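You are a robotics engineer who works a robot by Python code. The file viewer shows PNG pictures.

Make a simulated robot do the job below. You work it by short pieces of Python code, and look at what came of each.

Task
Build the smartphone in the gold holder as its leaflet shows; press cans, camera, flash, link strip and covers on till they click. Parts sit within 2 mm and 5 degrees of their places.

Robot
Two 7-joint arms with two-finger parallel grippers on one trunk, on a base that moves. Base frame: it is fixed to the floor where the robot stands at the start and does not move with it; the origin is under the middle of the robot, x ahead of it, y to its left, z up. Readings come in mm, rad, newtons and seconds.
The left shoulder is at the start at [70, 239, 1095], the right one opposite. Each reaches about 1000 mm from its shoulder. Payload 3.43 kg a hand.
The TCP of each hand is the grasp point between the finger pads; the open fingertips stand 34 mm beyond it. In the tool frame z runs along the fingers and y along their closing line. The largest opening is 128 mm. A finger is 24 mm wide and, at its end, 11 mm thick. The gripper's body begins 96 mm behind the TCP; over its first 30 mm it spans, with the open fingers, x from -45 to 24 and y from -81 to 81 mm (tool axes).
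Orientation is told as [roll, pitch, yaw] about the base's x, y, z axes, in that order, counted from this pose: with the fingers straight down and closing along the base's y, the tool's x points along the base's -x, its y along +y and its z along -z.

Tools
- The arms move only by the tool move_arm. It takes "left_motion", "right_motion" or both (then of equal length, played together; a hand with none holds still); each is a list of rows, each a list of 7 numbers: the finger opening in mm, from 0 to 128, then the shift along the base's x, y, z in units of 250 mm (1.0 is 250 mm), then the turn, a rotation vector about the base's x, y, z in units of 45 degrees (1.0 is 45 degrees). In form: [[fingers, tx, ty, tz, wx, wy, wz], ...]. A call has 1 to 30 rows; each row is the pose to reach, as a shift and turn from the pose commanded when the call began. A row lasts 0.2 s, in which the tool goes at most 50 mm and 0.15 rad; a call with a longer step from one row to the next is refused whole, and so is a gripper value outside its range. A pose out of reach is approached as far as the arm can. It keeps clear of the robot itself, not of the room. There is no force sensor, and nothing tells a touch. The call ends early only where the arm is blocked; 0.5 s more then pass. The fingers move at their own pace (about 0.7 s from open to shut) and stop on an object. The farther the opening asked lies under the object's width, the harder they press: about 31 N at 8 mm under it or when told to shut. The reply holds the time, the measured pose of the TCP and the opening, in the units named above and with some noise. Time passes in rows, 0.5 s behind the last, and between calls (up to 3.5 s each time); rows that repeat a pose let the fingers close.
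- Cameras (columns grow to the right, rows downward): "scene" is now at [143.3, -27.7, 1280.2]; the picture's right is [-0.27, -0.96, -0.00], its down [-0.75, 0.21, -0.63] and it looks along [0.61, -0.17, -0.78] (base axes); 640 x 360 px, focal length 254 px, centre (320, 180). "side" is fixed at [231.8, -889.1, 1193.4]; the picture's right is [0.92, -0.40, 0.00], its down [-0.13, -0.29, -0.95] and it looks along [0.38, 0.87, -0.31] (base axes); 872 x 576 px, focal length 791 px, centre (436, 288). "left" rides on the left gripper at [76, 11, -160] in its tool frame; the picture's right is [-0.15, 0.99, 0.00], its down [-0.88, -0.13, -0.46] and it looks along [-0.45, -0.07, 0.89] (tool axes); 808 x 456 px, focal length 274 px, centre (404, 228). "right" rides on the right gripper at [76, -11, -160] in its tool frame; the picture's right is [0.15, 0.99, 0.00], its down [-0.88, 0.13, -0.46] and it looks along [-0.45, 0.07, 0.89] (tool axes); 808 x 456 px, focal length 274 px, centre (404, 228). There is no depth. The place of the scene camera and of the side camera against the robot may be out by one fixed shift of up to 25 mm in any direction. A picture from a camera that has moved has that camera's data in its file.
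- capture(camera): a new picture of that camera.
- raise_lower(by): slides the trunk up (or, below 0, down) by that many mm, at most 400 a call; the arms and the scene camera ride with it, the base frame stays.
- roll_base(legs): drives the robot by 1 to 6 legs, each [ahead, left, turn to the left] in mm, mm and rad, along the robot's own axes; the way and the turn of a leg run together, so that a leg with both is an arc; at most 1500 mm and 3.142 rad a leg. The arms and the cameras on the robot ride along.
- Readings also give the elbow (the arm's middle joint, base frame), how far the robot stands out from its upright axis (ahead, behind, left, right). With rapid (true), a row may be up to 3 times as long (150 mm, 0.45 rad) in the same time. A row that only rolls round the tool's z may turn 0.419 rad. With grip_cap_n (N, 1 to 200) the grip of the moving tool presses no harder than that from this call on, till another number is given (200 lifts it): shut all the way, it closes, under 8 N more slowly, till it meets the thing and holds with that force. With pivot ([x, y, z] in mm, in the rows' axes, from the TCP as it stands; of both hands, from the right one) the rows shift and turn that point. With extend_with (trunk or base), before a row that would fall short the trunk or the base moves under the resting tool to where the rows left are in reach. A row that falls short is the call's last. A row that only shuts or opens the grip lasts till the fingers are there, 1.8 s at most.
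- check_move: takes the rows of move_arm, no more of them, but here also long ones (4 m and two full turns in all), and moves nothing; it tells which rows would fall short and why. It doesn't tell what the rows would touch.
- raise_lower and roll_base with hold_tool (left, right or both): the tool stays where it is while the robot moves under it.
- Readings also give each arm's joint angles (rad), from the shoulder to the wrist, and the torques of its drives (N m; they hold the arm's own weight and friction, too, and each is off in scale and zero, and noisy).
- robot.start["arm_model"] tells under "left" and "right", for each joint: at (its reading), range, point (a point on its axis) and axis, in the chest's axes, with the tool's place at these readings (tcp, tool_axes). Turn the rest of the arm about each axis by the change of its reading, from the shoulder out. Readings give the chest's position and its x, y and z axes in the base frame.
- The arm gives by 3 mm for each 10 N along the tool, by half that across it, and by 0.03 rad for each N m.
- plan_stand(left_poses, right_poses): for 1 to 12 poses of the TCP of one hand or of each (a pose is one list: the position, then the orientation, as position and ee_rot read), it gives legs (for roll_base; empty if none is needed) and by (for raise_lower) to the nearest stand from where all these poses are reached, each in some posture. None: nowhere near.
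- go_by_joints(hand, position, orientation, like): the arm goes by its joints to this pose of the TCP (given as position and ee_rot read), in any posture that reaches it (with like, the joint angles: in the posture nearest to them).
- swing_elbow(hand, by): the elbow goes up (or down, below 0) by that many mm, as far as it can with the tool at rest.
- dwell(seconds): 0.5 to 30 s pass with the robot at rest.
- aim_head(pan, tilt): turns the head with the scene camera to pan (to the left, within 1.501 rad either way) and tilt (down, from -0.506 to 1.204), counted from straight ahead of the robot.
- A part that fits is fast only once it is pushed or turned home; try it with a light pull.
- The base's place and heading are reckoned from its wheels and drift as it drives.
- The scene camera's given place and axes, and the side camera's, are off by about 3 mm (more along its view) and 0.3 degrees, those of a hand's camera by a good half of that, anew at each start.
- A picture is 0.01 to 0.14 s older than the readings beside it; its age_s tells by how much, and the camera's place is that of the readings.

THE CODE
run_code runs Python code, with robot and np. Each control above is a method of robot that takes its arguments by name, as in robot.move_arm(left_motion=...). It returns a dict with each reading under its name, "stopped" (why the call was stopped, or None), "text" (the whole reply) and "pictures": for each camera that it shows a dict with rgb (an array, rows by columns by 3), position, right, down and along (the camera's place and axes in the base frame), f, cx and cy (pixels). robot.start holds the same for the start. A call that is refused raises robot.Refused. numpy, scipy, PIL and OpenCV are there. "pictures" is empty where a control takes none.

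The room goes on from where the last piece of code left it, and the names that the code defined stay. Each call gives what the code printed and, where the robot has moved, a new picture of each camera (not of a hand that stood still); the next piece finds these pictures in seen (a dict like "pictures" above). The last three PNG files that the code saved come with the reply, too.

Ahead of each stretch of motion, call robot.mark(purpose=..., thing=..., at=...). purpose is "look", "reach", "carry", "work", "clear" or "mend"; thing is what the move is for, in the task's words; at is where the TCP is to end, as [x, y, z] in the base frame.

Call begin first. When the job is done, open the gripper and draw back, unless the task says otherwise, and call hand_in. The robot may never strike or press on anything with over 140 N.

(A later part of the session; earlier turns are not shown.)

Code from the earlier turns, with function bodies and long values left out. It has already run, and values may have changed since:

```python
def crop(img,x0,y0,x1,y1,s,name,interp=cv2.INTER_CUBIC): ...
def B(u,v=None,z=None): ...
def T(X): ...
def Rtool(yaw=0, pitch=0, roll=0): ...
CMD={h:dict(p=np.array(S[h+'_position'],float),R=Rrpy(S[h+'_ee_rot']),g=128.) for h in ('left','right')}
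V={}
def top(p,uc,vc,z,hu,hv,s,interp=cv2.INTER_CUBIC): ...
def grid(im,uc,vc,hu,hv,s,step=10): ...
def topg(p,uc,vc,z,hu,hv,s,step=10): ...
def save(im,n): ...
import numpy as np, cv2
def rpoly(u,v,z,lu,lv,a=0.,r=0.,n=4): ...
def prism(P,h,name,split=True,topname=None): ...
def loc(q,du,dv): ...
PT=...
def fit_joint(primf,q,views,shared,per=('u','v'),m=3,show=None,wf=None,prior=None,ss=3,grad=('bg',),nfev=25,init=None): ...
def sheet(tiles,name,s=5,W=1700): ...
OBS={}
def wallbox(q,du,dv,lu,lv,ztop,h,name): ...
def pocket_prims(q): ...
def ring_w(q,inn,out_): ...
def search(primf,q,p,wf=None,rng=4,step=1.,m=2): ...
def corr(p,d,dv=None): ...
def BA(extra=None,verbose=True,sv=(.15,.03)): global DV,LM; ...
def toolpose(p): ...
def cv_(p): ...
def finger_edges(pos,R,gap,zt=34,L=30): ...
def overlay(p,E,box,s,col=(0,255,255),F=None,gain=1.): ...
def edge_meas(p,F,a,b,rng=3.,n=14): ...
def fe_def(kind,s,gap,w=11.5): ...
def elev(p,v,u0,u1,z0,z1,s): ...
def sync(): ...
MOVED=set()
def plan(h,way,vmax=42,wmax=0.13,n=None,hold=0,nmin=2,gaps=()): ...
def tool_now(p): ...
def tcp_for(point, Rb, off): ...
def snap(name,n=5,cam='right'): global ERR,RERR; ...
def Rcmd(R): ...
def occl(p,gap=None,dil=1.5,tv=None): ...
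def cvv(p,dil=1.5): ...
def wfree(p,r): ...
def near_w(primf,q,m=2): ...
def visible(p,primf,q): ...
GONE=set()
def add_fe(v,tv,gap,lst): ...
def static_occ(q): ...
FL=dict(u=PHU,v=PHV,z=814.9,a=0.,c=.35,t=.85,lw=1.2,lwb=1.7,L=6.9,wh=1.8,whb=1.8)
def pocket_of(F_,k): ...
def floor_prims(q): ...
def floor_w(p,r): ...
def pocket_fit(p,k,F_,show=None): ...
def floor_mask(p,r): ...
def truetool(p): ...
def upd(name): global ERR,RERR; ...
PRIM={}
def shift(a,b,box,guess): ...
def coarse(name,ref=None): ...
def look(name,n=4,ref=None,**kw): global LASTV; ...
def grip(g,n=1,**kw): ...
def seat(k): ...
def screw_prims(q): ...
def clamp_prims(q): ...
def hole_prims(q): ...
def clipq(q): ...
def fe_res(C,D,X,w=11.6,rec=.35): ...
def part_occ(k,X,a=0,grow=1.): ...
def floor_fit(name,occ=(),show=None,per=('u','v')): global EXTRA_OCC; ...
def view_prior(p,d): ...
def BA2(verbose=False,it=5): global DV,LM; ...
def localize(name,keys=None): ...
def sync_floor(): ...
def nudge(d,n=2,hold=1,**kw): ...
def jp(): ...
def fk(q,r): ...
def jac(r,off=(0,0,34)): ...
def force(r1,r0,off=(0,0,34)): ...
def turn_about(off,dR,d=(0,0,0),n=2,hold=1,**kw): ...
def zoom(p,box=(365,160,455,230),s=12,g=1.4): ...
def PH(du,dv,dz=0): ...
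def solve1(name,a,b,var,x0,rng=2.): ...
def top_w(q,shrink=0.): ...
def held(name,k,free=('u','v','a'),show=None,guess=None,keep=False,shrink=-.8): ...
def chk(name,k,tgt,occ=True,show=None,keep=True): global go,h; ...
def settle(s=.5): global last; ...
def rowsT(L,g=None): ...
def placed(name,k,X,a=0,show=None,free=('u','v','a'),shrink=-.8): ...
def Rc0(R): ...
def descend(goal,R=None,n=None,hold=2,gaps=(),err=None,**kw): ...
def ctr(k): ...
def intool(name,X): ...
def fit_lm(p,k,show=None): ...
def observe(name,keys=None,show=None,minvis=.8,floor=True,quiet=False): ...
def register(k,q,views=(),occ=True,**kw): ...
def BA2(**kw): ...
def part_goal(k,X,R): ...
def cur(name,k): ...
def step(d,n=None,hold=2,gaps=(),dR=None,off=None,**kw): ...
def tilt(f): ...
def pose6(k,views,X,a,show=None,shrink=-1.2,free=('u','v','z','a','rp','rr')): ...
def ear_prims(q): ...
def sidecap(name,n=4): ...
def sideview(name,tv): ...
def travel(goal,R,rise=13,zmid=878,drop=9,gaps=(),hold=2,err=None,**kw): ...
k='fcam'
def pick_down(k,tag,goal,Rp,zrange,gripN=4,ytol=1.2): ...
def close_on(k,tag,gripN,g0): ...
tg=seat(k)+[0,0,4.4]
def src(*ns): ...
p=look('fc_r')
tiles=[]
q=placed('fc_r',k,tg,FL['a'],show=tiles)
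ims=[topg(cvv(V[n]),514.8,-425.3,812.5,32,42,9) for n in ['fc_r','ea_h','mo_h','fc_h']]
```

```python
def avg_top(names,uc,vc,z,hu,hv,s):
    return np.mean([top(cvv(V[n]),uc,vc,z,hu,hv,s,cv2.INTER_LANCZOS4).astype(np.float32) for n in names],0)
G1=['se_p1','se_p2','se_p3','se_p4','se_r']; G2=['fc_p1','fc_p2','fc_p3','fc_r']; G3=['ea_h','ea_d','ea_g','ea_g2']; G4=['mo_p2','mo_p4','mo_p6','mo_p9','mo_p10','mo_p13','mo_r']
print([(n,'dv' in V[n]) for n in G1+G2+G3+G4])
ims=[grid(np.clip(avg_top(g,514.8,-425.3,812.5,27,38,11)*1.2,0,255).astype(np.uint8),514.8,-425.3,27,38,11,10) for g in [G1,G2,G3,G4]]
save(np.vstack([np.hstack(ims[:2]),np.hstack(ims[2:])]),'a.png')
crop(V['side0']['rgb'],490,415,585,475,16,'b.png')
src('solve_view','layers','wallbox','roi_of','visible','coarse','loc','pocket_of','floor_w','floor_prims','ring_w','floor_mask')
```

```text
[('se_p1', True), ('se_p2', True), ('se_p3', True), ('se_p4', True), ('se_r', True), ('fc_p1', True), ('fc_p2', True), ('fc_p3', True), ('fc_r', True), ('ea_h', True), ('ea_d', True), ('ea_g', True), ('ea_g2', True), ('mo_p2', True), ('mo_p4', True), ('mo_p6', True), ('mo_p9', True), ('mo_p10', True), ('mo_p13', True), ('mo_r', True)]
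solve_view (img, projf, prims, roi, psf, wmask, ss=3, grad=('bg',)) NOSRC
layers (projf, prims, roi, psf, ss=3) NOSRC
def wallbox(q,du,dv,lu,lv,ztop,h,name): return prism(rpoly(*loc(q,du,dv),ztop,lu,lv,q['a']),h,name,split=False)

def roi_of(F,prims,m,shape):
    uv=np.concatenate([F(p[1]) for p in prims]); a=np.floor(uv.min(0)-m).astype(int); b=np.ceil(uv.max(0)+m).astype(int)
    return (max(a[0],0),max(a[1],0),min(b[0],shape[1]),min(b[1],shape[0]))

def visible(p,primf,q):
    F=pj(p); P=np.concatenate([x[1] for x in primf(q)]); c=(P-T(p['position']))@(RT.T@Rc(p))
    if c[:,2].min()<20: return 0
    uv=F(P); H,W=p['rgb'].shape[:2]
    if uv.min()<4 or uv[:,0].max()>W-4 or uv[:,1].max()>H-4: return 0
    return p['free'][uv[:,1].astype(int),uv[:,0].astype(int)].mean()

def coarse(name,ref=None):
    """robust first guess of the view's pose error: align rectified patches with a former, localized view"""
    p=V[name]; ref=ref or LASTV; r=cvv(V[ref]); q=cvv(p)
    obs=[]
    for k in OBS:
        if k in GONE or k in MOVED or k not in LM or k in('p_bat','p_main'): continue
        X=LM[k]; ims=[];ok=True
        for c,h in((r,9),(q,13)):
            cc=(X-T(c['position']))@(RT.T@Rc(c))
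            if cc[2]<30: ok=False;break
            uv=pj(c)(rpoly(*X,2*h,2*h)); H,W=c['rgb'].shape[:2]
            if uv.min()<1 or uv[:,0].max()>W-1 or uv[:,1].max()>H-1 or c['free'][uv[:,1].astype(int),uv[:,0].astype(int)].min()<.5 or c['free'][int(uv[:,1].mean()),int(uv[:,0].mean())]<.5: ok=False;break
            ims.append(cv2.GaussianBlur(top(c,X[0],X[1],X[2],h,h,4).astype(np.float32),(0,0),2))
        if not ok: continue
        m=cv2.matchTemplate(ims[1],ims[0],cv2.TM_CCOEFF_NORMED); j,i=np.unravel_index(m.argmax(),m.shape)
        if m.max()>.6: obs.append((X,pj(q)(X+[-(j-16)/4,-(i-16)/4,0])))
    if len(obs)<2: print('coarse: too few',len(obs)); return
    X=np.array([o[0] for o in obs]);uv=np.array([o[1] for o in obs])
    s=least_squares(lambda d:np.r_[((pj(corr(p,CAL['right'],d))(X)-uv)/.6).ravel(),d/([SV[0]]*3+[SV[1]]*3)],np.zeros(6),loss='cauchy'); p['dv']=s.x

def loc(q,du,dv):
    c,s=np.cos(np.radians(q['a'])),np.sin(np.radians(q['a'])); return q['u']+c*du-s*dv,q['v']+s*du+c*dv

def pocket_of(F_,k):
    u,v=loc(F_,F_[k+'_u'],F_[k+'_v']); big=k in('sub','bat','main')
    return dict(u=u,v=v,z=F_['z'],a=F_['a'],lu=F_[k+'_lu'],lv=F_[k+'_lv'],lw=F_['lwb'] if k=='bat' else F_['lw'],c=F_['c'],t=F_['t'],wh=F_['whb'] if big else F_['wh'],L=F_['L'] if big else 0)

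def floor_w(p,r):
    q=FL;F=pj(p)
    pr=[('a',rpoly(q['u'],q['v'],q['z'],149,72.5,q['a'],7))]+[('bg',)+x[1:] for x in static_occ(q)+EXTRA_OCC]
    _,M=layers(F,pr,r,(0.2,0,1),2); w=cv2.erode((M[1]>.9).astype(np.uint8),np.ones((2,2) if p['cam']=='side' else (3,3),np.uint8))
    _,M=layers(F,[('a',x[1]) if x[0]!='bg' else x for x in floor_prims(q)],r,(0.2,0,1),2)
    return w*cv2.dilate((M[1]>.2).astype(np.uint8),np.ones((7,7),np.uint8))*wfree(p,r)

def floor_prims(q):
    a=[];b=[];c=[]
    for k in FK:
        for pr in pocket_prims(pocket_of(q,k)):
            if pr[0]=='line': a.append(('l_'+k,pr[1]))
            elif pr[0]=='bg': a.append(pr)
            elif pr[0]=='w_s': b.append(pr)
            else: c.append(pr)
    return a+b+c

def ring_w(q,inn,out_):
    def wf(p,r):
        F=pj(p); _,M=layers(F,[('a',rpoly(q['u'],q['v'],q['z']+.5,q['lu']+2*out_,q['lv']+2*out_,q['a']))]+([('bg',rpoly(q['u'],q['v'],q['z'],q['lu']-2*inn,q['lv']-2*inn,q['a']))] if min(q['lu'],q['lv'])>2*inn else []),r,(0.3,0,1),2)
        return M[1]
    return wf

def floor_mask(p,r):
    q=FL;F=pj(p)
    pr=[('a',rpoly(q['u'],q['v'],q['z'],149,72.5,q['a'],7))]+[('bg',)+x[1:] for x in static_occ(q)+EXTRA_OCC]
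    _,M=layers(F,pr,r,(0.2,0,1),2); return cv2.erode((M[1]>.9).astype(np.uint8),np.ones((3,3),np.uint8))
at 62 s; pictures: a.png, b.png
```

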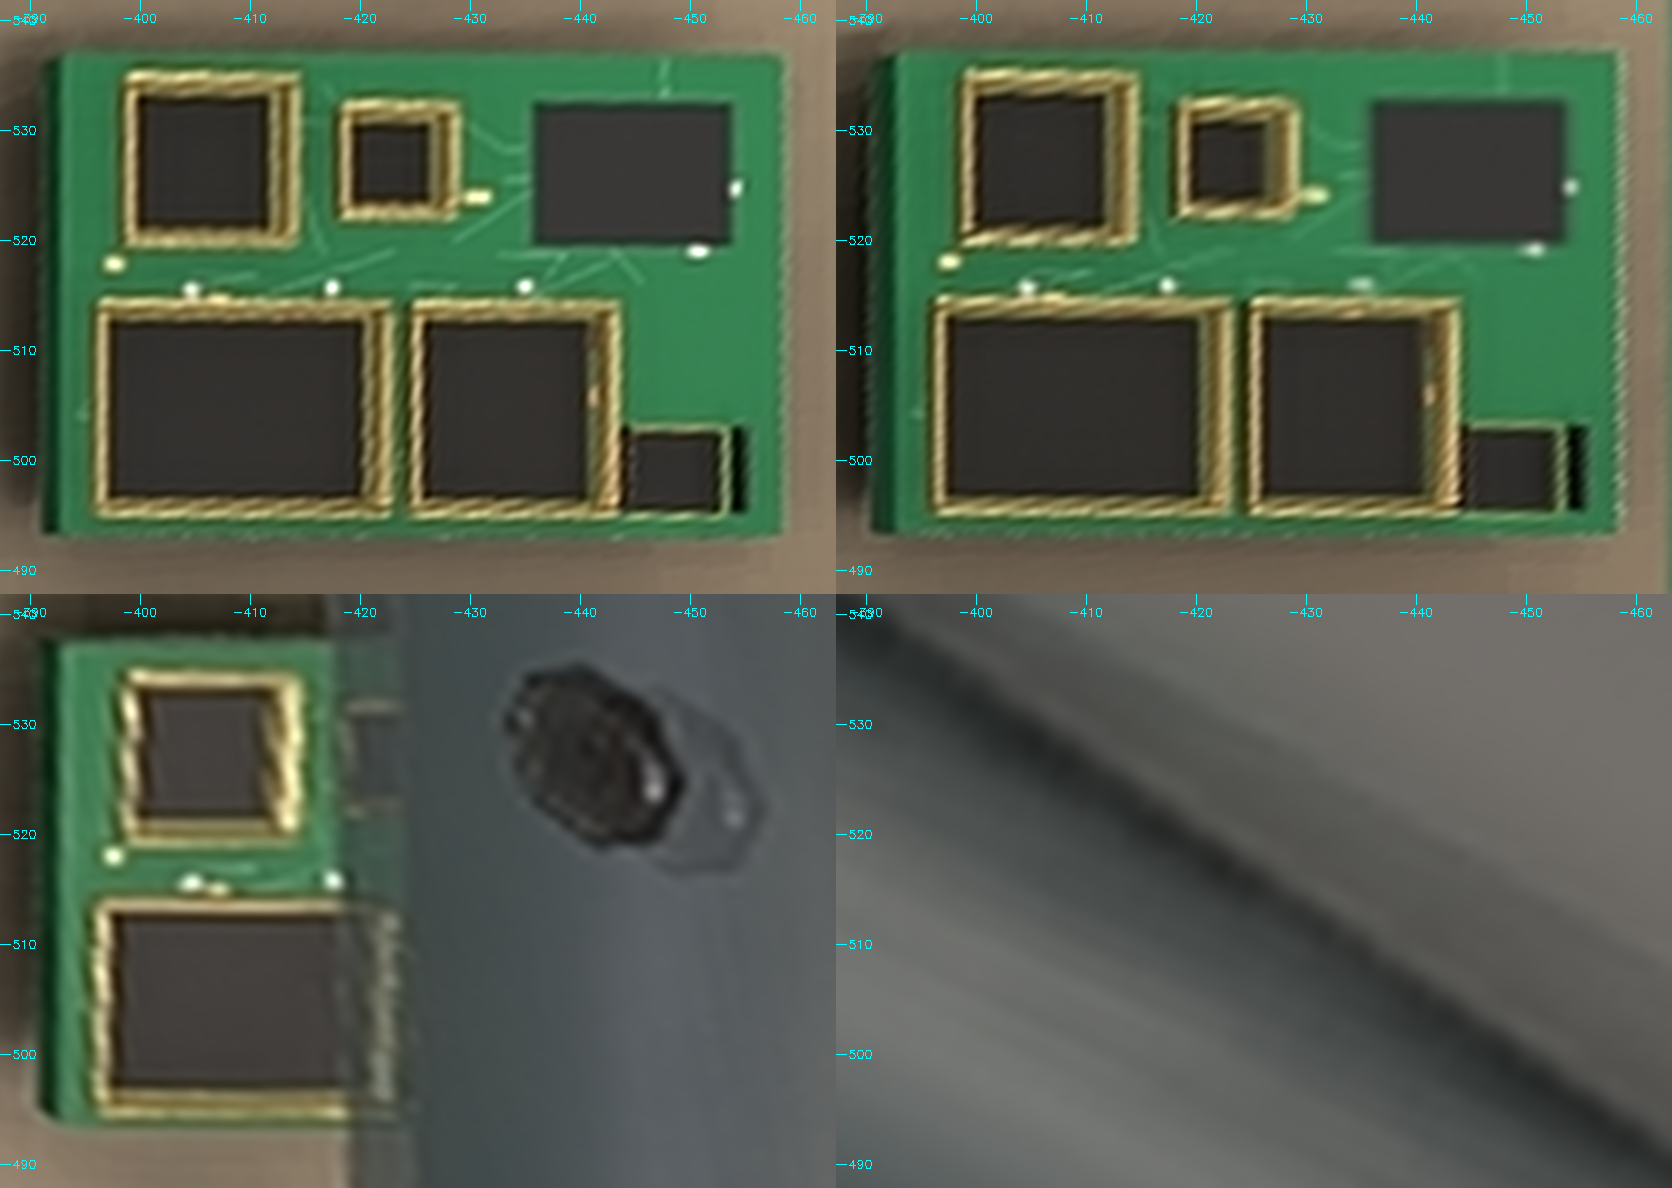

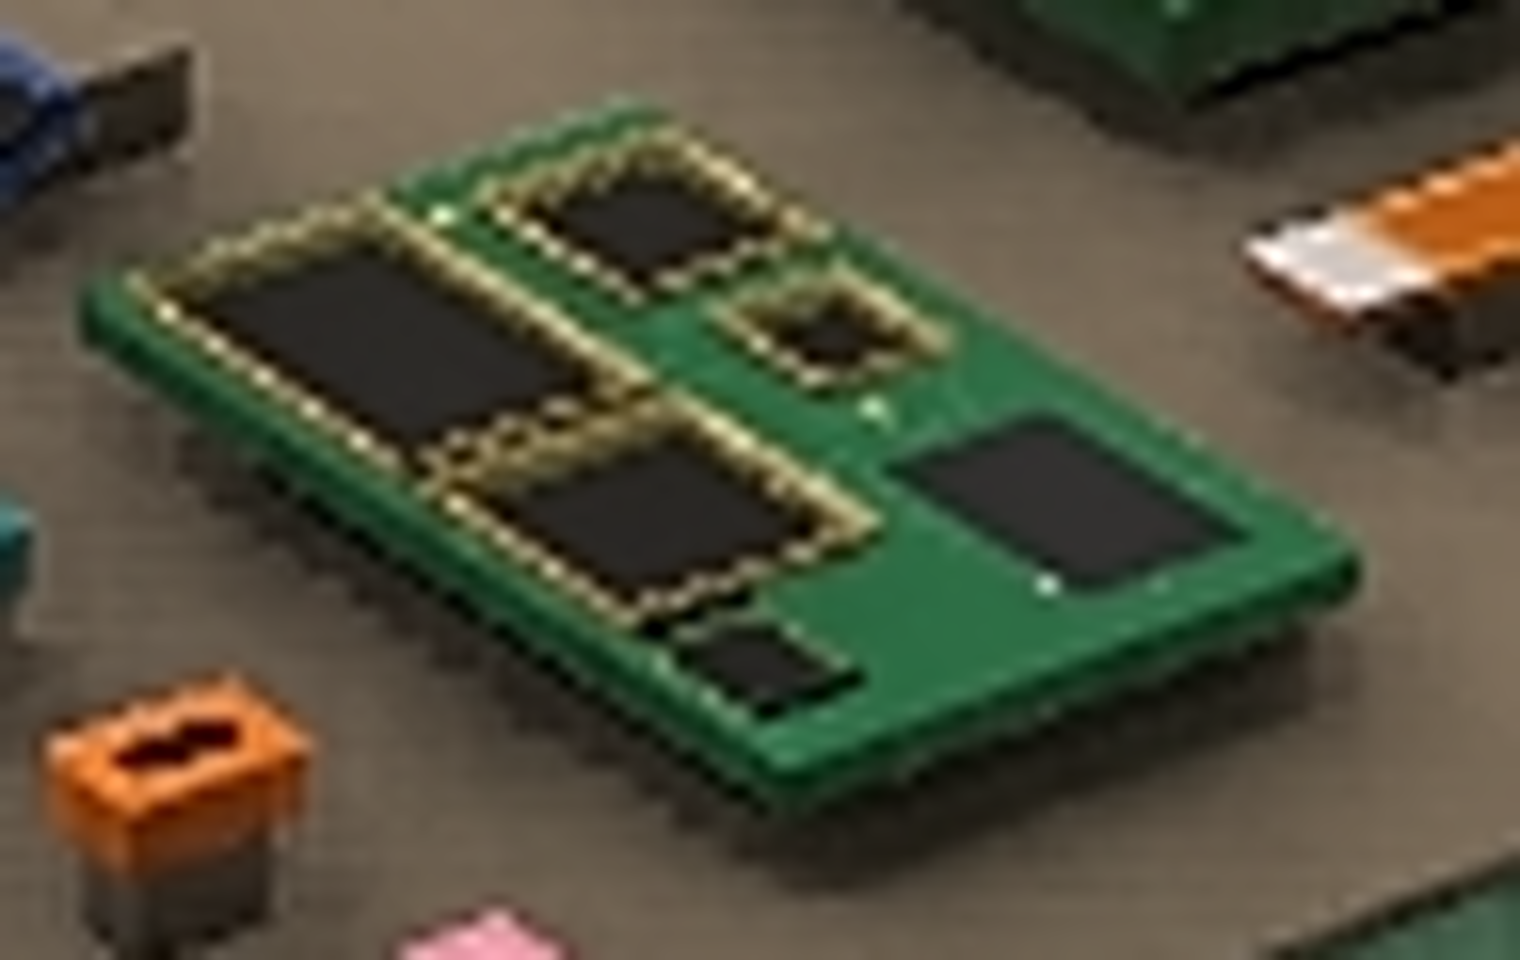

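```python
MF=['can2','can1','cam','flash']
def sub_of(q,k,**kw):
    u,v=loc(q,q[k+'_u'],q[k+'_v']); return dict(dict(u=u,v=v,z=q['z'],a=q['a'],lu=q[k+'_lu'],lv=q[k+'_lv'],lw=q['lw'],c=q['c'],t=q['t'],wh=q.get(k+'_wh',q['wh']),L=0),**kw)
def board_prims(keys):
    def f(q):
        u,v,z,a=q['u'],q['v'],q['z'],q['a']; out=[]
        out+=prism(rpoly(u,v,z,q['lu'],q['lv'],a),q['h'],'body'); a_=[];b_=[];c_=[]
        if 'chip_u' in q: s=sub_of(q,'chip'); a_.append(('d1',rpoly(s['u'],s['v'],z,s['lu'],s['lv'],a)))
        s=sub_of(q,'con'); a_+=[('line',rpoly(s['u'],s['v'],z,s['lu'],s['lv'],a)),('d1',rpoly(s['u'],s['v'],z,s['lu']-2*q['lw'],s['lv']-2*q['lw'],a))]
        G=[]
        for sg in(-1,1): G+=wallbox(s,0,sg*(s['lv']/2+q['gc']+q['t']/2),q['gl'],q['t'],z+q['gh'],q['gh'],'g')
        for k in keys:
            if k in q.get('filled',()): continue
            for pr in pocket_prims(sub_of(q,k)):
                if pr[0]=='line': a_.append(pr)
                elif pr[0]=='bg': a_.append(('d1',)+pr[1:])
                elif pr[0]=='w_s': b_.append(pr)
                else: c_.append(pr)
        return out+a_+G+b_+c_
    return f
main_prims=board_prims(MF)
MB=dict(kind='box',u=514.9,v=-425.5,z=812.4,a=0.,lu=44.,lv=66.,h=2.6,lw=.6,c=.35,t=.8,wh=1.3,gc=.4,gl=8.,gh=1.3,
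  can2_u=-10.3,can2_v=16.8,can2_lu=17.,can2_lv=24.,can1_u=-10.3,can1_v=-8.,can1_lu=17.,can1_lv=16.,cam_u=12.2,cam_v=19.8,cam_lu=13.,cam_lv=13.,flash_u=12.2,flash_v=2.8,flash_lu=8.,flash_lv=8.,
  chip_u=11.2,chip_v=-19.2,chip_lu=13.,chip_lv=18.,con_u=-15.8,con_v=-23.4,con_lu=8.,con_lv=9.)
import time
t0=time.time()
vs=[cvv(V[n]) for n in ['ph0','se_p4','fc_r','ea_h','mo_h']]+[cvv(V['side0'])]
tiles=[]
sh=['z','a','lu','lv','h','lw','c','t','wh','gc','gl','gh']+[k+s for k in MF for s in('_u','_v')]+['cam_lu','cam_lv']+[k+s for k in('chip','con') for s in('_u','_v','_lu','_lv')]
o,e=fit_joint(main_prims,MB,vs,sh,wf=near_w(main_prims,MB,2),show=tiles,nfev=10,grad=('bg','body'))
print(time.time()-t0,e); print({k:round(float(o[0][k]),2) for k in sh}); print([(round(x['u'],2),round(x['v'],2)) for x in o]); sheet(tiles,'a.png',4)
```

```text
137.24644255638123 9.694159777238541
{'z': 813.3, 'a': -0.26, 'lu': 43.78, 'lv': 65.29, 'h': 2.61, 'lw': 0.15, 'c': 0.56, 't': 0.67, 'wh': 1.24, 'gc': 0.5, 'gl': 7.74, 'gh': 0.99, 'can2_u': -10.54, 'can2_v': 16.73, 'can1_u': -10.49, 'can1_v': -7.64, 'cam_u': 11.83, 'cam_v': 19.77, 'flash_u': 11.88, 'flash_v': 2.85, 'cam_lu': 12.97, 'cam_lv': 12.94, 'chip_u': 10.99, 'chip_v': -19.05, 'chip_lu': 12.91, 'chip_lv': 17.73, 'con_u': -15.96, 'con_v': -23.12, 'con_lu': 8.09, 'con_lv': 9.05}
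[(np.float64(514.88), np.float64(-424.94)), (np.float64(514.93), np.float64(-424.94)), (np.float64(515.15), np.float64(-424.66)), (np.float64(515.5), np.float64(-424.81)), (np.float64(514.17), np.float64(-425.76)), (np.float64(513.96), np.float64(-427.17))]
at 62 s; pictures: a.png
```

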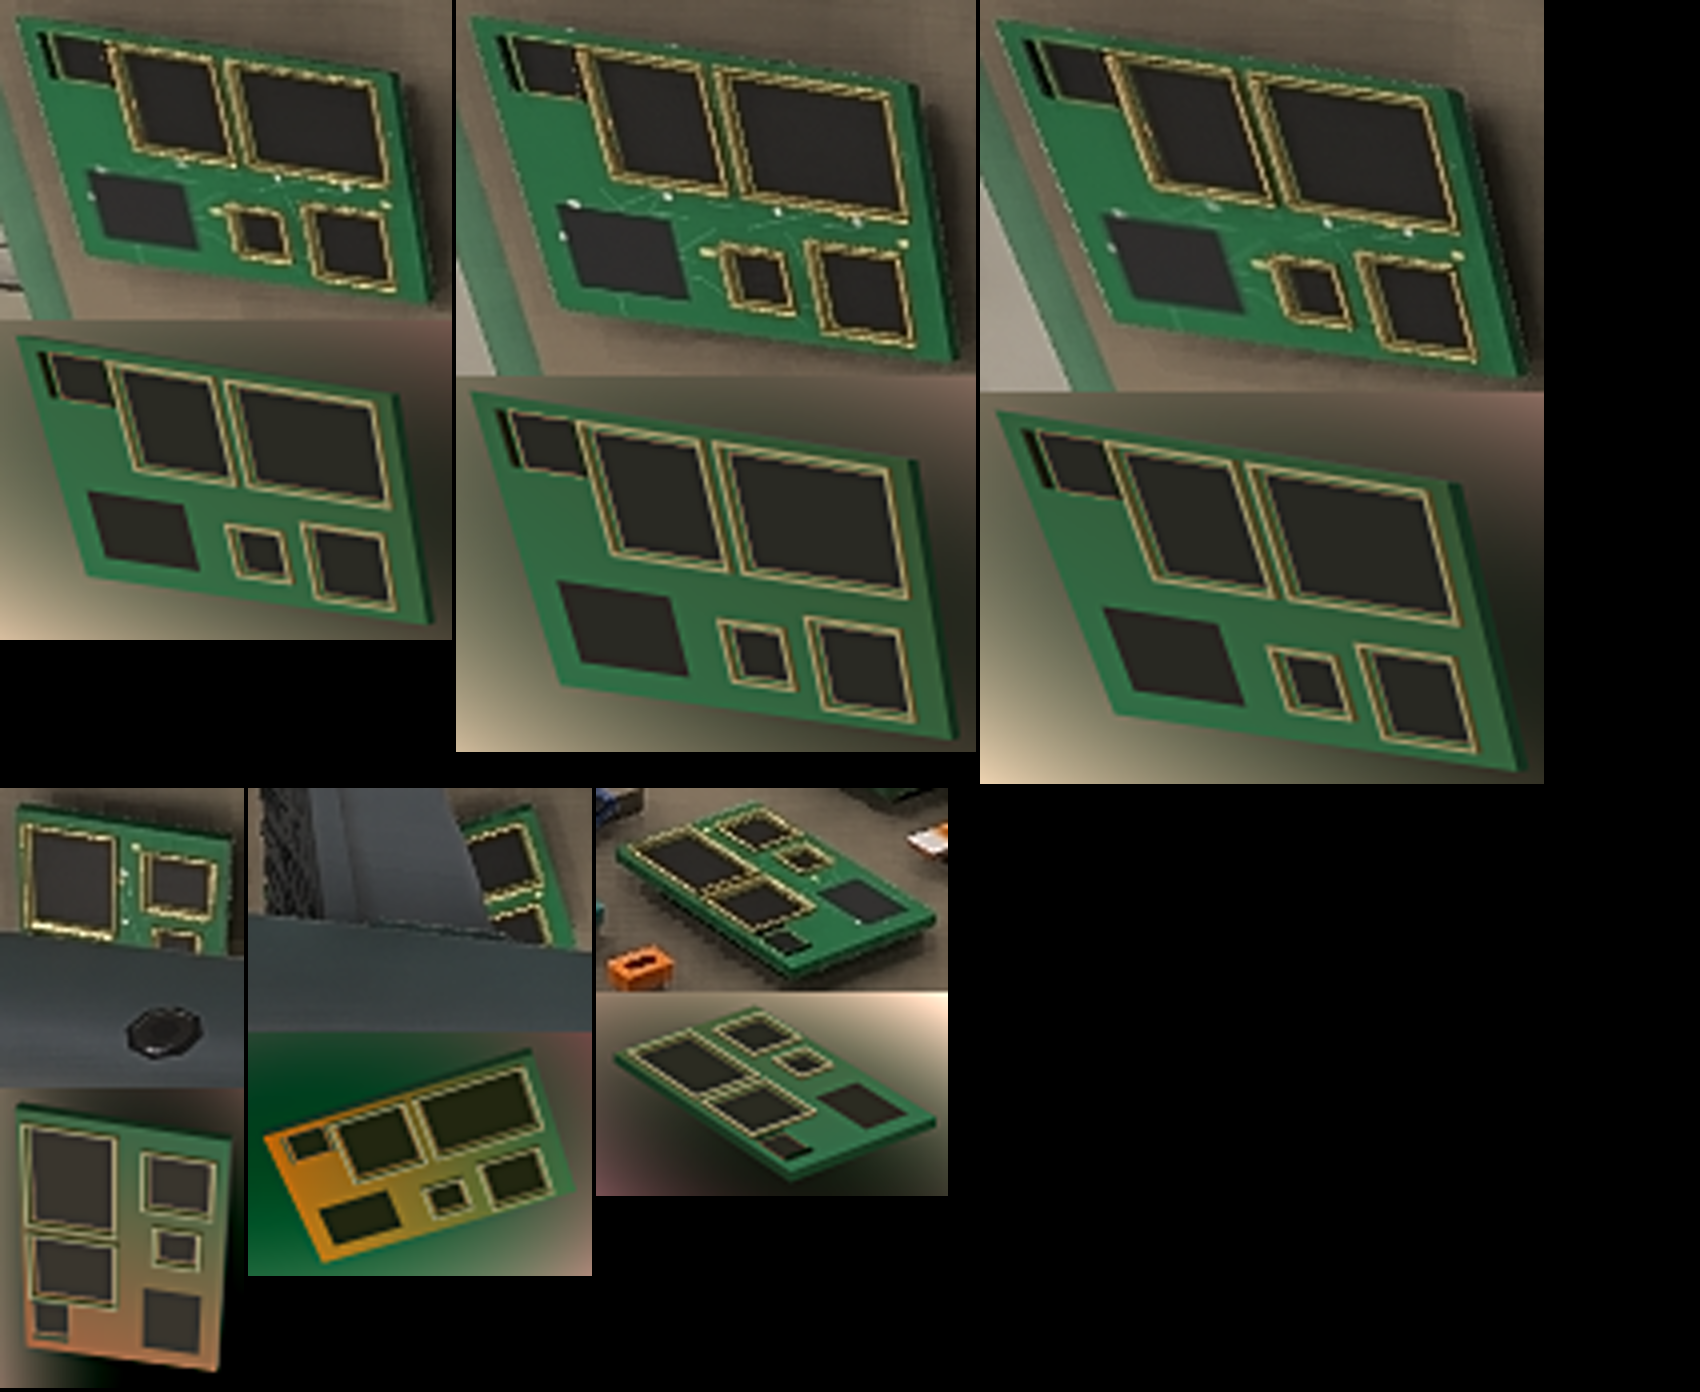

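```python
MB=dict(o[0],u=515.15,v=-425.73,z=812.3)
for kk in list(MB):
    if kk.endswith(('_u','_v')) or kk in('lu','lv','chip_lu','chip_lv'): MB[kk]*=1.005
MB.update(cam_lu=13.,cam_lv=13.,con_lu=8.,con_lv=9.,lw=.4,c=.4,t=.8,h=2.9)
t0=time.time(); tiles=[]
vs=[cvv(V[n]) for n in ['ph0','se_p4','ea_h']]+[cvv(V['side0'])]
sh=['a','lu','lv','h','lw','c','t','wh']+[k+s for k in MF+['chip','con'] for s in('_u','_v')]
o,e=fit_joint(main_prims,MB,vs,sh,wf=near_w(main_prims,MB,2),show=tiles,nfev=6,grad=('bg',))
print(time.time()-t0,e); print({k:round(float(o[0][k]),2) for k in sh}); print([(round(x['u'],2),round(x['v'],2)) for x in o]); sheet(tiles,'a.png',4)
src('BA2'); print(list(PT)); print(GONE,MOVED)
```

```text
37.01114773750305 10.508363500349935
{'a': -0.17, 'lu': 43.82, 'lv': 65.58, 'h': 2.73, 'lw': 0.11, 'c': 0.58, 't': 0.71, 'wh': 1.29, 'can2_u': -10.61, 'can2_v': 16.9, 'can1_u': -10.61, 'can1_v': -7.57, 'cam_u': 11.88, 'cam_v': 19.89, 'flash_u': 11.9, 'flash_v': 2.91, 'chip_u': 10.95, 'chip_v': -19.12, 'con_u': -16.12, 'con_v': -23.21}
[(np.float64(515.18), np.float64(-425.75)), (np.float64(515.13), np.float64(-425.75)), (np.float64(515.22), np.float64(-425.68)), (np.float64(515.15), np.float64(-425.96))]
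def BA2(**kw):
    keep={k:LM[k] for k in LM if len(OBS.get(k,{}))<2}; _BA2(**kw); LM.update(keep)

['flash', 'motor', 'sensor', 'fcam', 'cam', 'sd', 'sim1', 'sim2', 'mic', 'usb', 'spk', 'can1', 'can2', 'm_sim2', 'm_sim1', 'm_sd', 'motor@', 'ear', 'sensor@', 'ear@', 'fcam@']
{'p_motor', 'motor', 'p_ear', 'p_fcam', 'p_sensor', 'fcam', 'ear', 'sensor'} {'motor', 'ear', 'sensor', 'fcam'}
at 62 s; pictures: a.png
```

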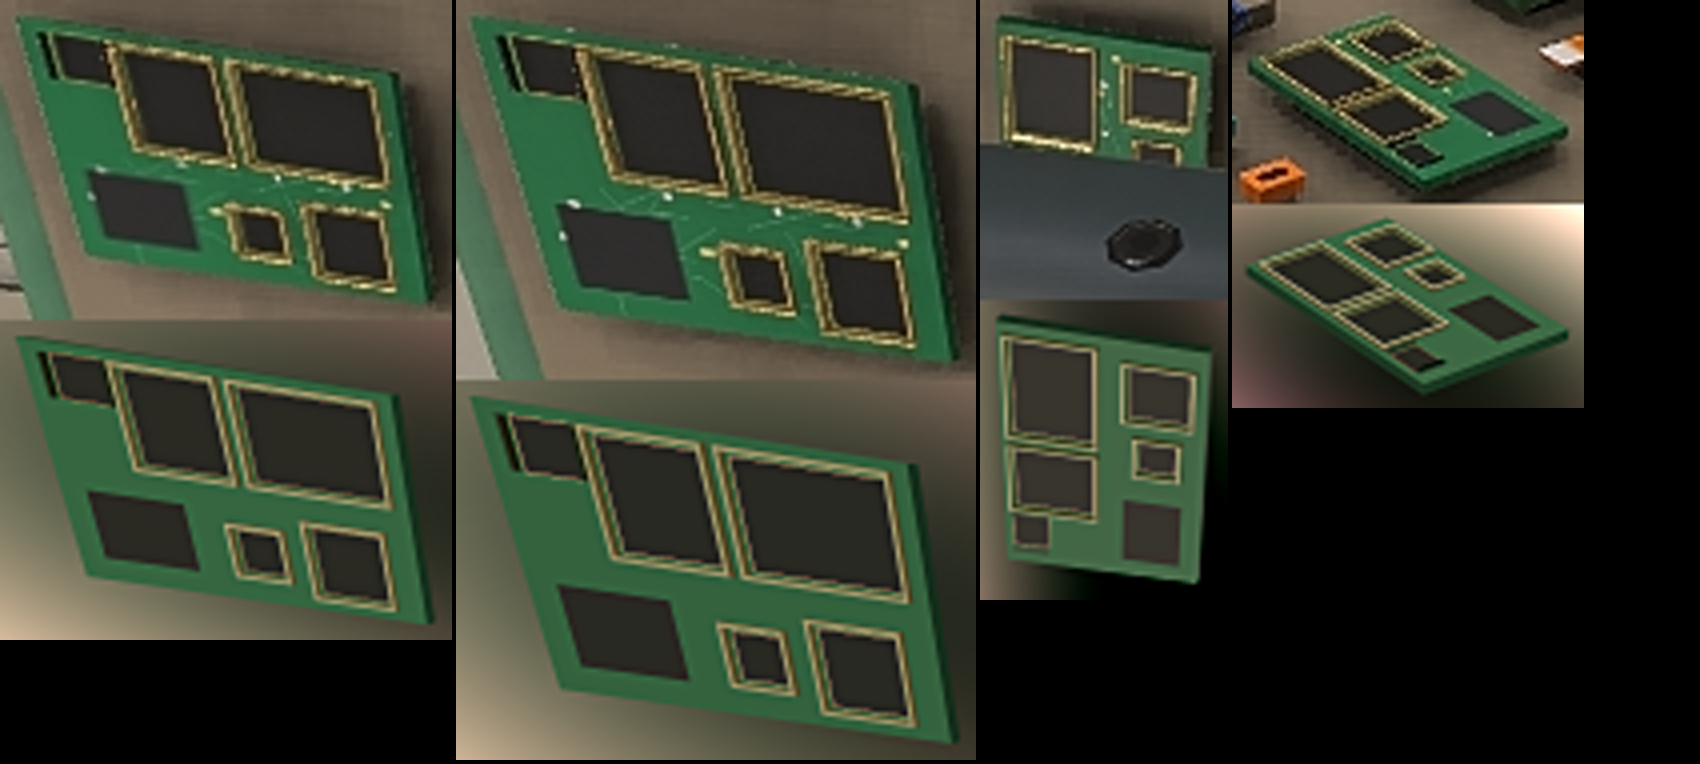

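```python
MB=dict(o[0],u=515.17,v=-425.74); PT['main']=MB; PRIM['main']=main_prims; LM['main']=ctr('main'); OBS['main']={}
for n in ['ph0','se_p4','fc_r']: observe(n,['main'],floor=False)
k='main'; Rp=Rtool(-.25); goal=tcp_for(ctr(k),Rp,[0,0,33.5])
robot.mark(purpose='reach',thing='main board',at=goal.tolist())
travel(goal+[0,0,6],Rp,gaps=[(4,72)]); p=look('mb_h',ref='fc_r'); print('in tool',intool('mb_h',ctr(k)).round(2)); sidecap('side10')
crop(V['side10']['rgb'],400,335,500,400,12,'a.png')
```

```text
{'main': (0.01, -0.01)}
{'main': (-0.04, -0.01)}
{'main': (0.17, 0.09)}
rows 12
t 65.4 stop None | T [ 514.46 -424.57  851.1 ] err [-2.08  1.81  0.2 ] rot err [-0.08  0.06 -0.02] gap 72.2 base [0.6, 1.5, -0.003] chest [4.0, 0.0, 1095.1]
mb_h tool [ 513.75 -425.13  851.53] tip z 817.53 ERR [-2.8   1.26  0.63] rot [ 0.03  0.1  -0.1 ] reading-pic [ 0.72  0.55 -0.43]
loc n 20 rms 0.10 mb_h true tool [ 514.53 -426.05  851.1 ] tip [ 514.55 -426.03  817.1 ] ERR [-2.02  0.33  0.2 ] rot [-0.05 -0.02 -0.11] dv [-0.76  0.05  0.67 -0.11 -0.08 -0.04]
in tool [-0.62  0.29 38.8 ]
at 65 s; pictures: scene, right, side, a.png
```

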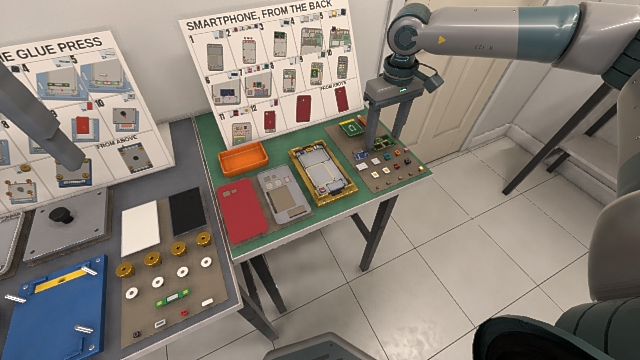

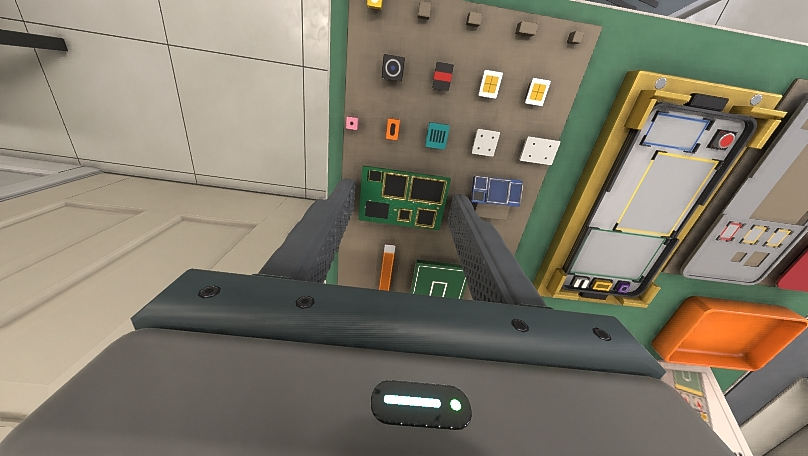

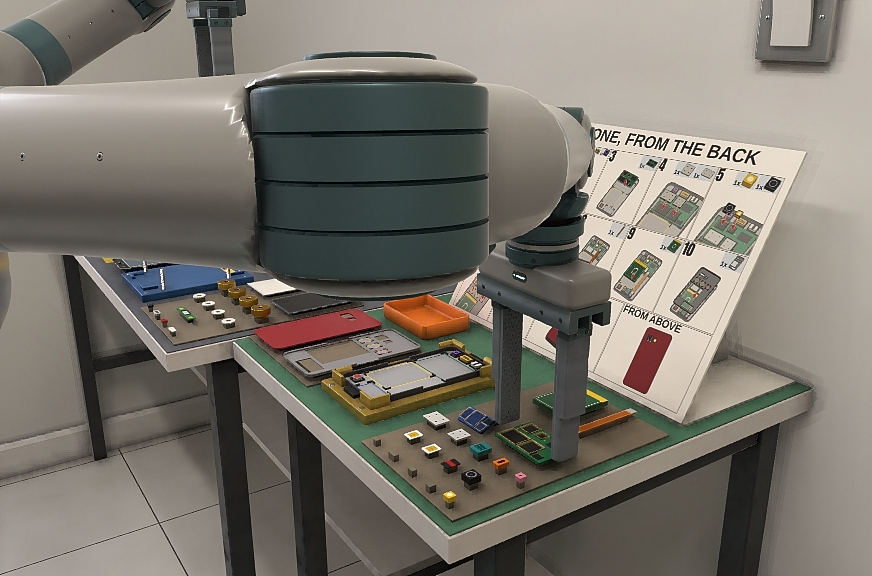

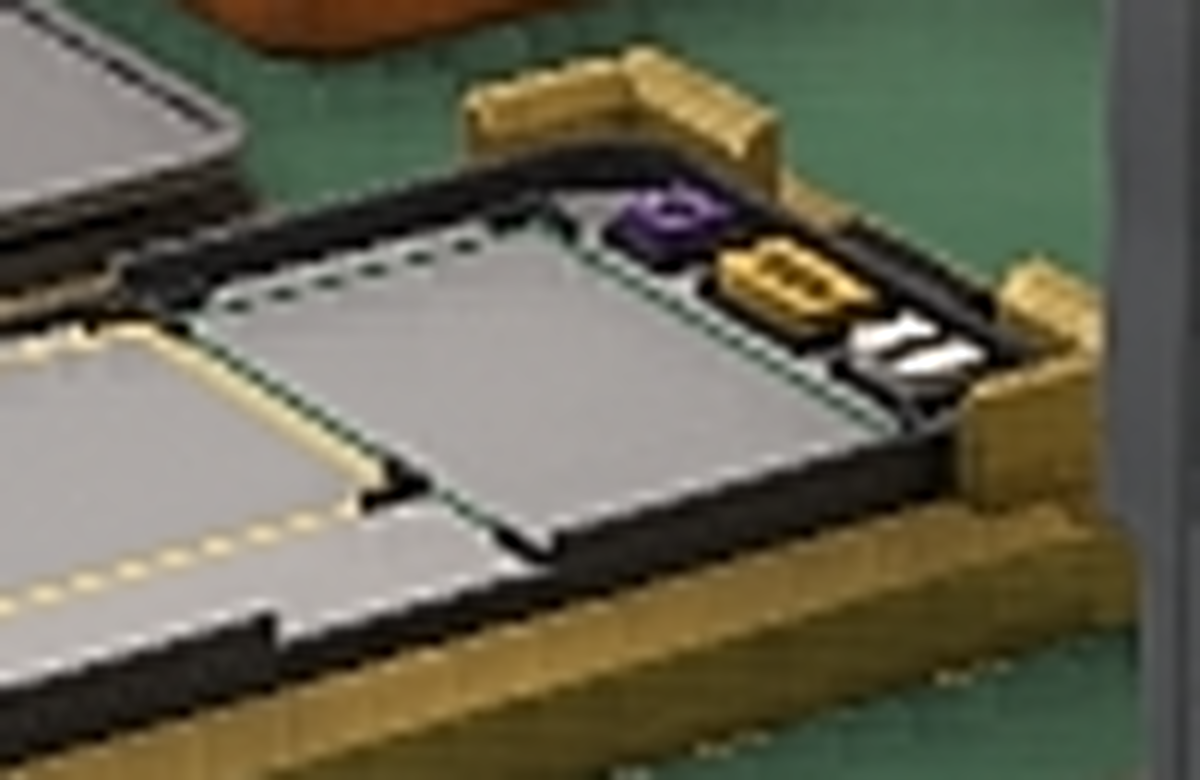

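```python
tiles=[]
q6=pose6('fcam',['fc_r','mb_h','side10'],tg,FL['a'],show=tiles)
for kk in ['ear','sensor','motor']: 
    q_=PT[kk+'@']; pose6(kk,['fc_r','mb_h','side10'] if kk!='motor' else ['mo_r','mb_h','side10'],seat(kk)+[0,0,q_['h']],q_['a'],show=tiles)
vs=[cvv(V[n]) for n in ['mb_h','se_p4','ea_h']]+[cvv(V['side0'])]
sh=['a','lu','lv','h','lw','c','t','wh','gc','gl','gh']+[k+s for k in MF+['chip','con'] for s in('_u','_v')]
o,e=fit_joint(main_prims,MB,vs,sh,wf=near_w(main_prims,MB,2),show=tiles,nfev=6,grad=('bg',))
print(e,{k:round(float(o[0][k]),2) for k in sh}); print([(round(x['u'],2),round(x['v'],2)) for x in o]); sheet(tiles,'a.png',5)
save(topg(cvv(V['mb_h']),515.2,-400,812.3,35,70,12),'b.png')
```

```text
fcam off [ 0.46  0.34 -0.04] yaw 0.6 pitch 0.4 roll 1.3 rms 4.7
ear off [ 0.41 -0.16  0.11] yaw 0.9 pitch -0.4 roll 1.4 rms 7.1
sensor off [ 0.28 -0.27  0.09] yaw 0.4 pitch -1.3 roll 1.3 rms 8.2
motor off [-0.04  0.21  0.17] yaw -0.0 pitch -2.3 roll 3.0 rms 8.2
10.846650437702342 {'a': -0.13, 'lu': 43.9, 'lv': 65.63, 'h': 2.82, 'lw': 0.12, 'c': 0.59, 't': 0.68, 'wh': 1.25, 'gc': 0.53, 'gl': 7.72, 'gh': 0.99, 'can2_u': -10.57, 'can2_v': 16.92, 'can1_u': -10.59, 'can1_v': -7.56, 'cam_u': 11.94, 'cam_v': 19.88, 'flash_u': 11.93, 'flash_v': 2.9, 'chip_u': 10.96, 'chip_v': -19.11, 'con_u': -16.12, 'con_v': -23.12}
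[(np.float64(515.22), np.float64(-425.74)), (np.float64(515.1), np.float64(-425.78)), (np.float64(515.2), np.float64(-425.71)), (np.float64(515.17), np.float64(-425.91))]
at 65 s; pictures: a.png, b.png
```

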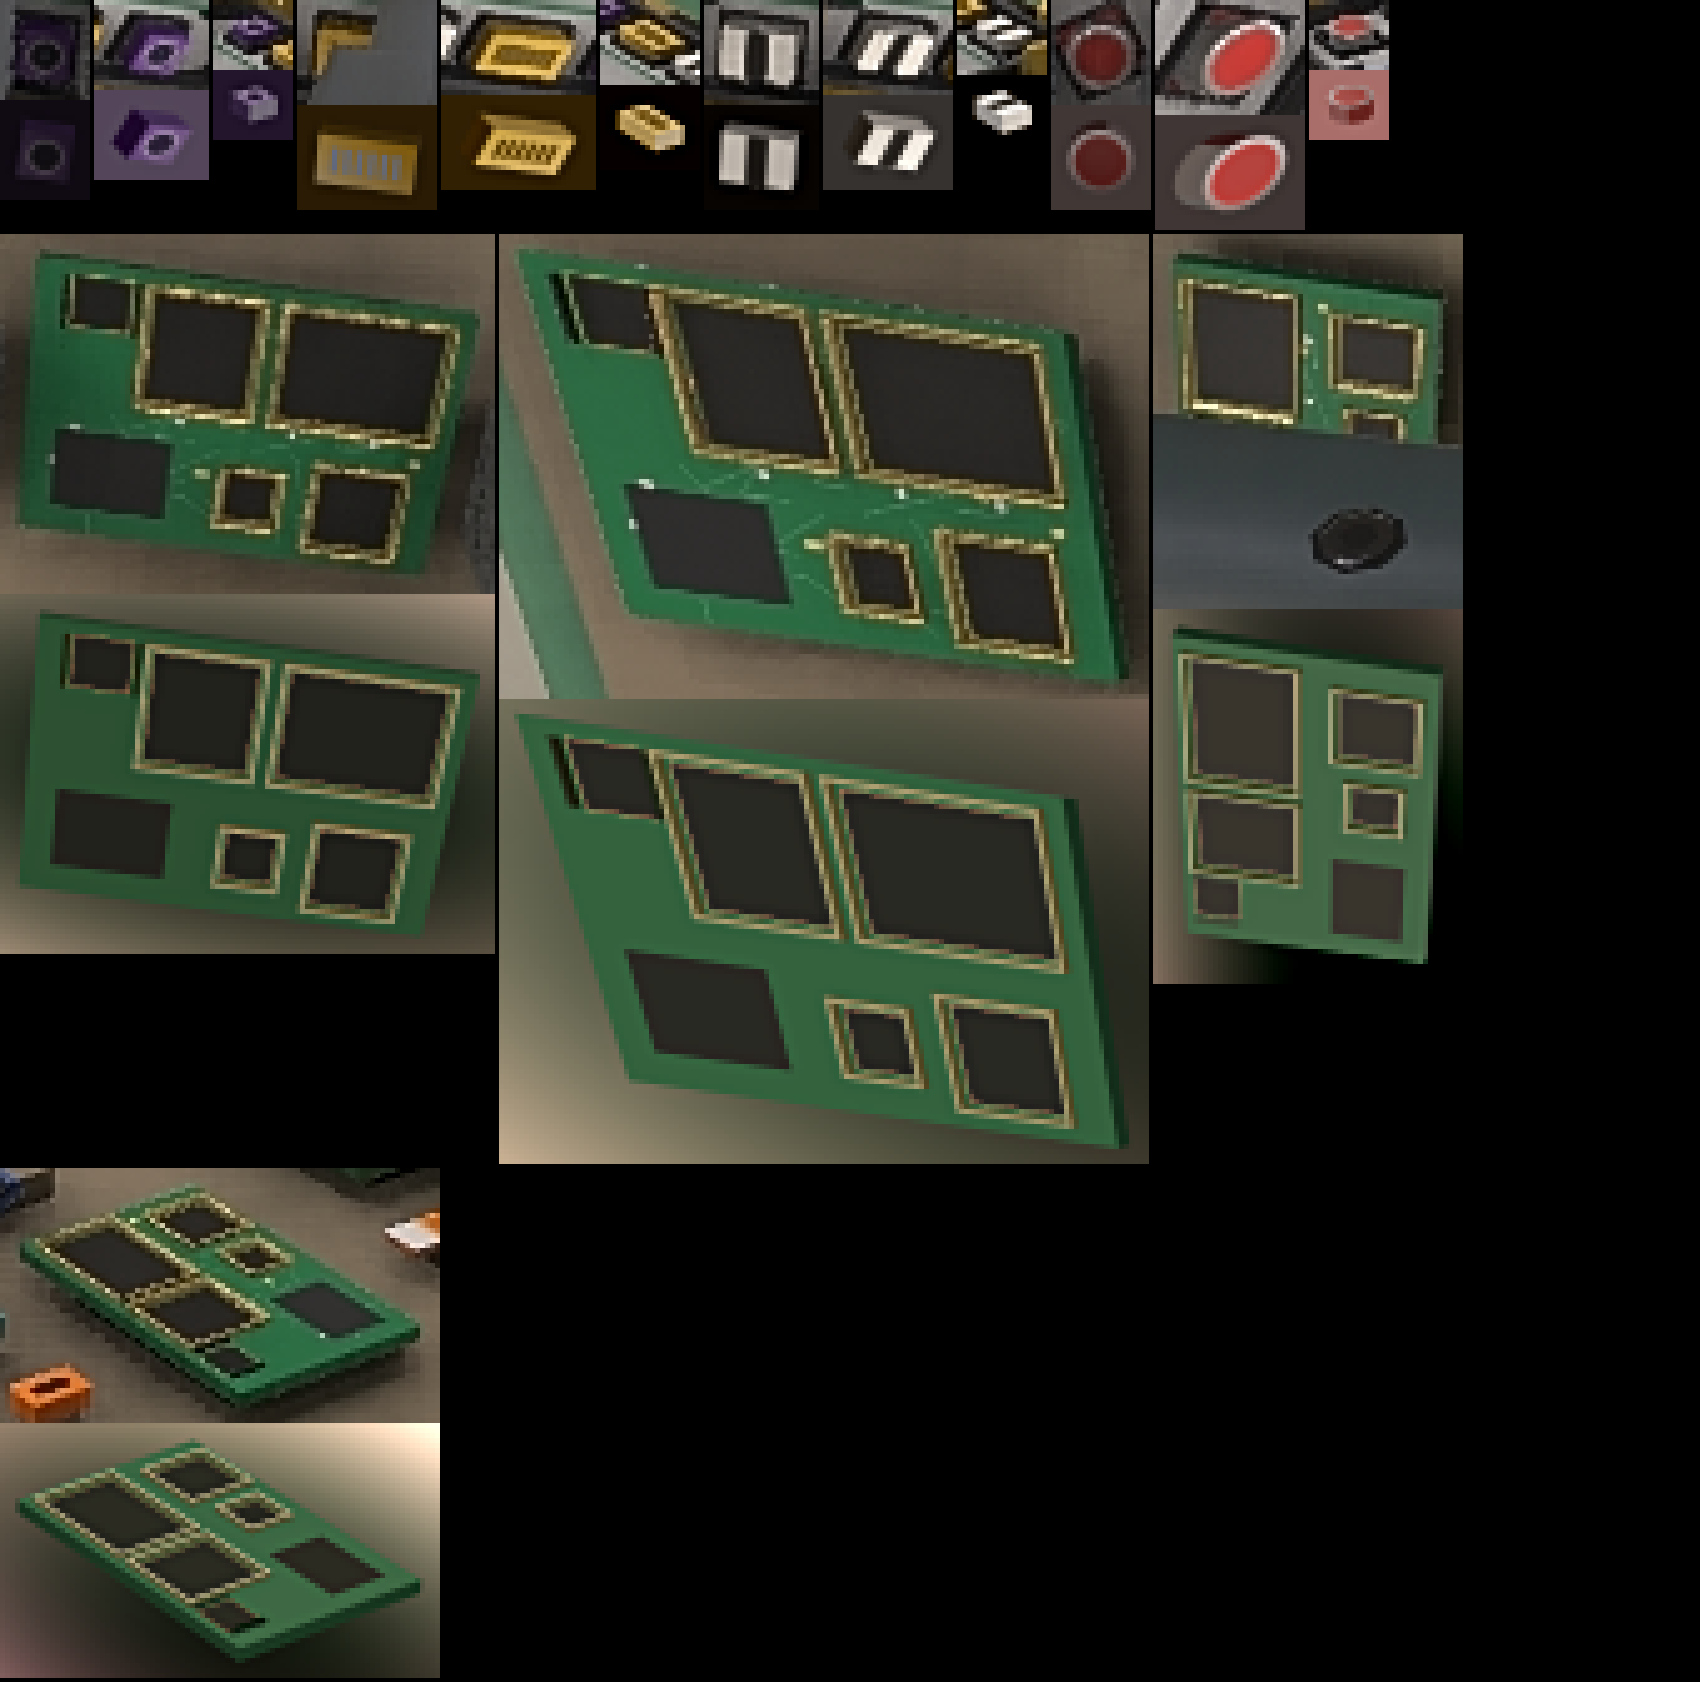

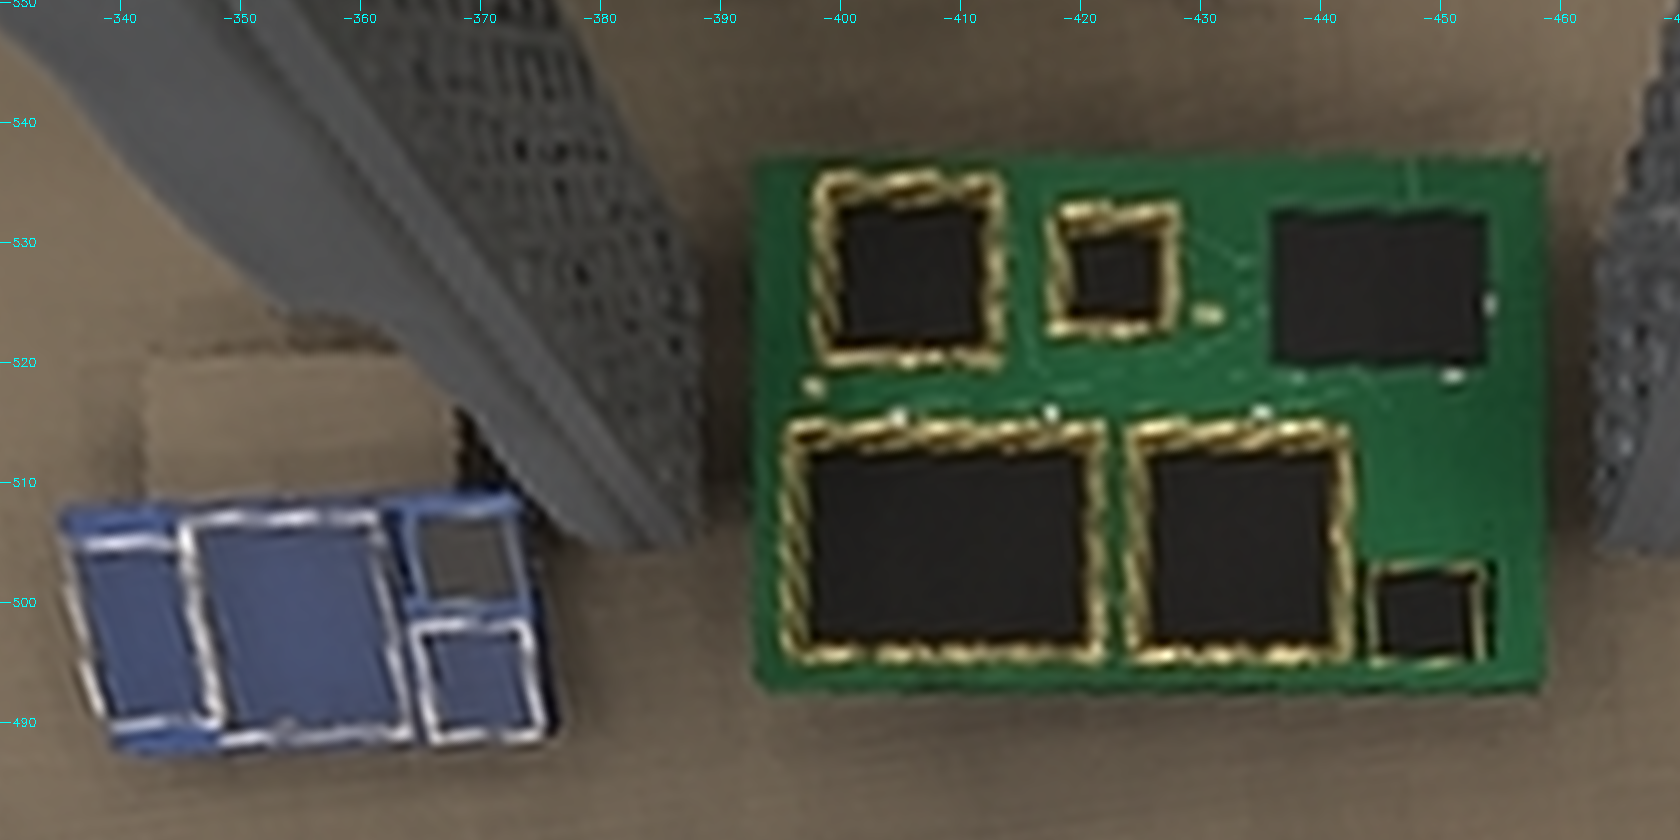

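```python
MB=dict(o[0],u=515.18,v=-425.75); PT['main']=MB; LM['main']=ctr('main')
for n in ['ph0','se_p4','fc_r','mb_h']: observe(n,['main'],floor=False)
goal=tcp_for(ctr(k),Rp,[0,0,33.3]); tiles=[]
p=pick_down(k,'mb',goal,Rp,(32.4,34.0),gripN=5,ytol=1.6)
if tiles: sheet(tiles,'a.png',6)
```

```text
{'main': (-0.02, -0.04)}
{'main': (-0.08, -0.03)}
{'main': (0.13, 0.05)}
{'main': (0.03, 0.01)}
step [ 0.65  0.3  -5.5 ]
t 66.4 stop None | T [ 515.39 -424.53  845.9 ] err [-1.81  1.55  0.5 ] rot err [-0.05  0.03 -0.13] gap 72.2 base [0.6, 1.5, -0.003] chest [4.0, 0.0, 1095.1]
mb_d tool [ 516.7  -424.61  845.36] tip z 811.36 ERR [-0.49  1.48 -0.04] rot [ 0.09  0.05 -0.19] reading-pic [-1.32  0.08  0.54]
loc n 20 rms 0.12 mb_d true tool [ 515.91 -425.24  845.71] tip [ 515.91 -425.22  811.71] ERR [-1.29  0.84  0.31] rot [-0.02 -0.03 -0.21] dv [-0.16 -0.82 -0.72 -0.07 -0.11 -0.03]
in tool [ 0.73 -0.53 33.41]
t 67.8 stop None | T [ 515.4  -424.43  845.8 ] err [-1.79  1.65  0.4 ] rot err [-0.05  0.2  -0.25] gap 65.4 base [0.6, 1.5, -0.003] chest [4.1, 0.1, 1095.1]
[1.689, 0.953, -1.768, 1.855, -1.532, 1.456, -2.416] [21.75, -1.9, 9.18, -0.77, 0.1, -0.21, 0.08] [343.5, -570.7, 1125.4]
mb_g tool [ 515.7  -425.07  845.5 ] tip z 811.50 ERR [-1.5   1.01  0.1 ] rot [ 0.06  0.09 -0.14] reading-pic [-0.3   0.64  0.3 ]
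loc n 19 rms 0.10 mb_g true tool [ 515.9  -425.18  845.77] tip [ 515.83 -425.13  811.77] ERR [-1.29  0.91  0.37] rot [ 0.03  0.09 -0.22] dv [ 0.08  0.3  -0.16  0.01 -0.07  0.05]
in tool [ 0.65 -0.62 33.47]
held main tool off [ 0.3   0.21 33.44] da -0.22 rms 12.1 at [ 515.54 -424.92  812.33] yaw -0.59
at 68 s; pictures: scene, right, side, a.png
```

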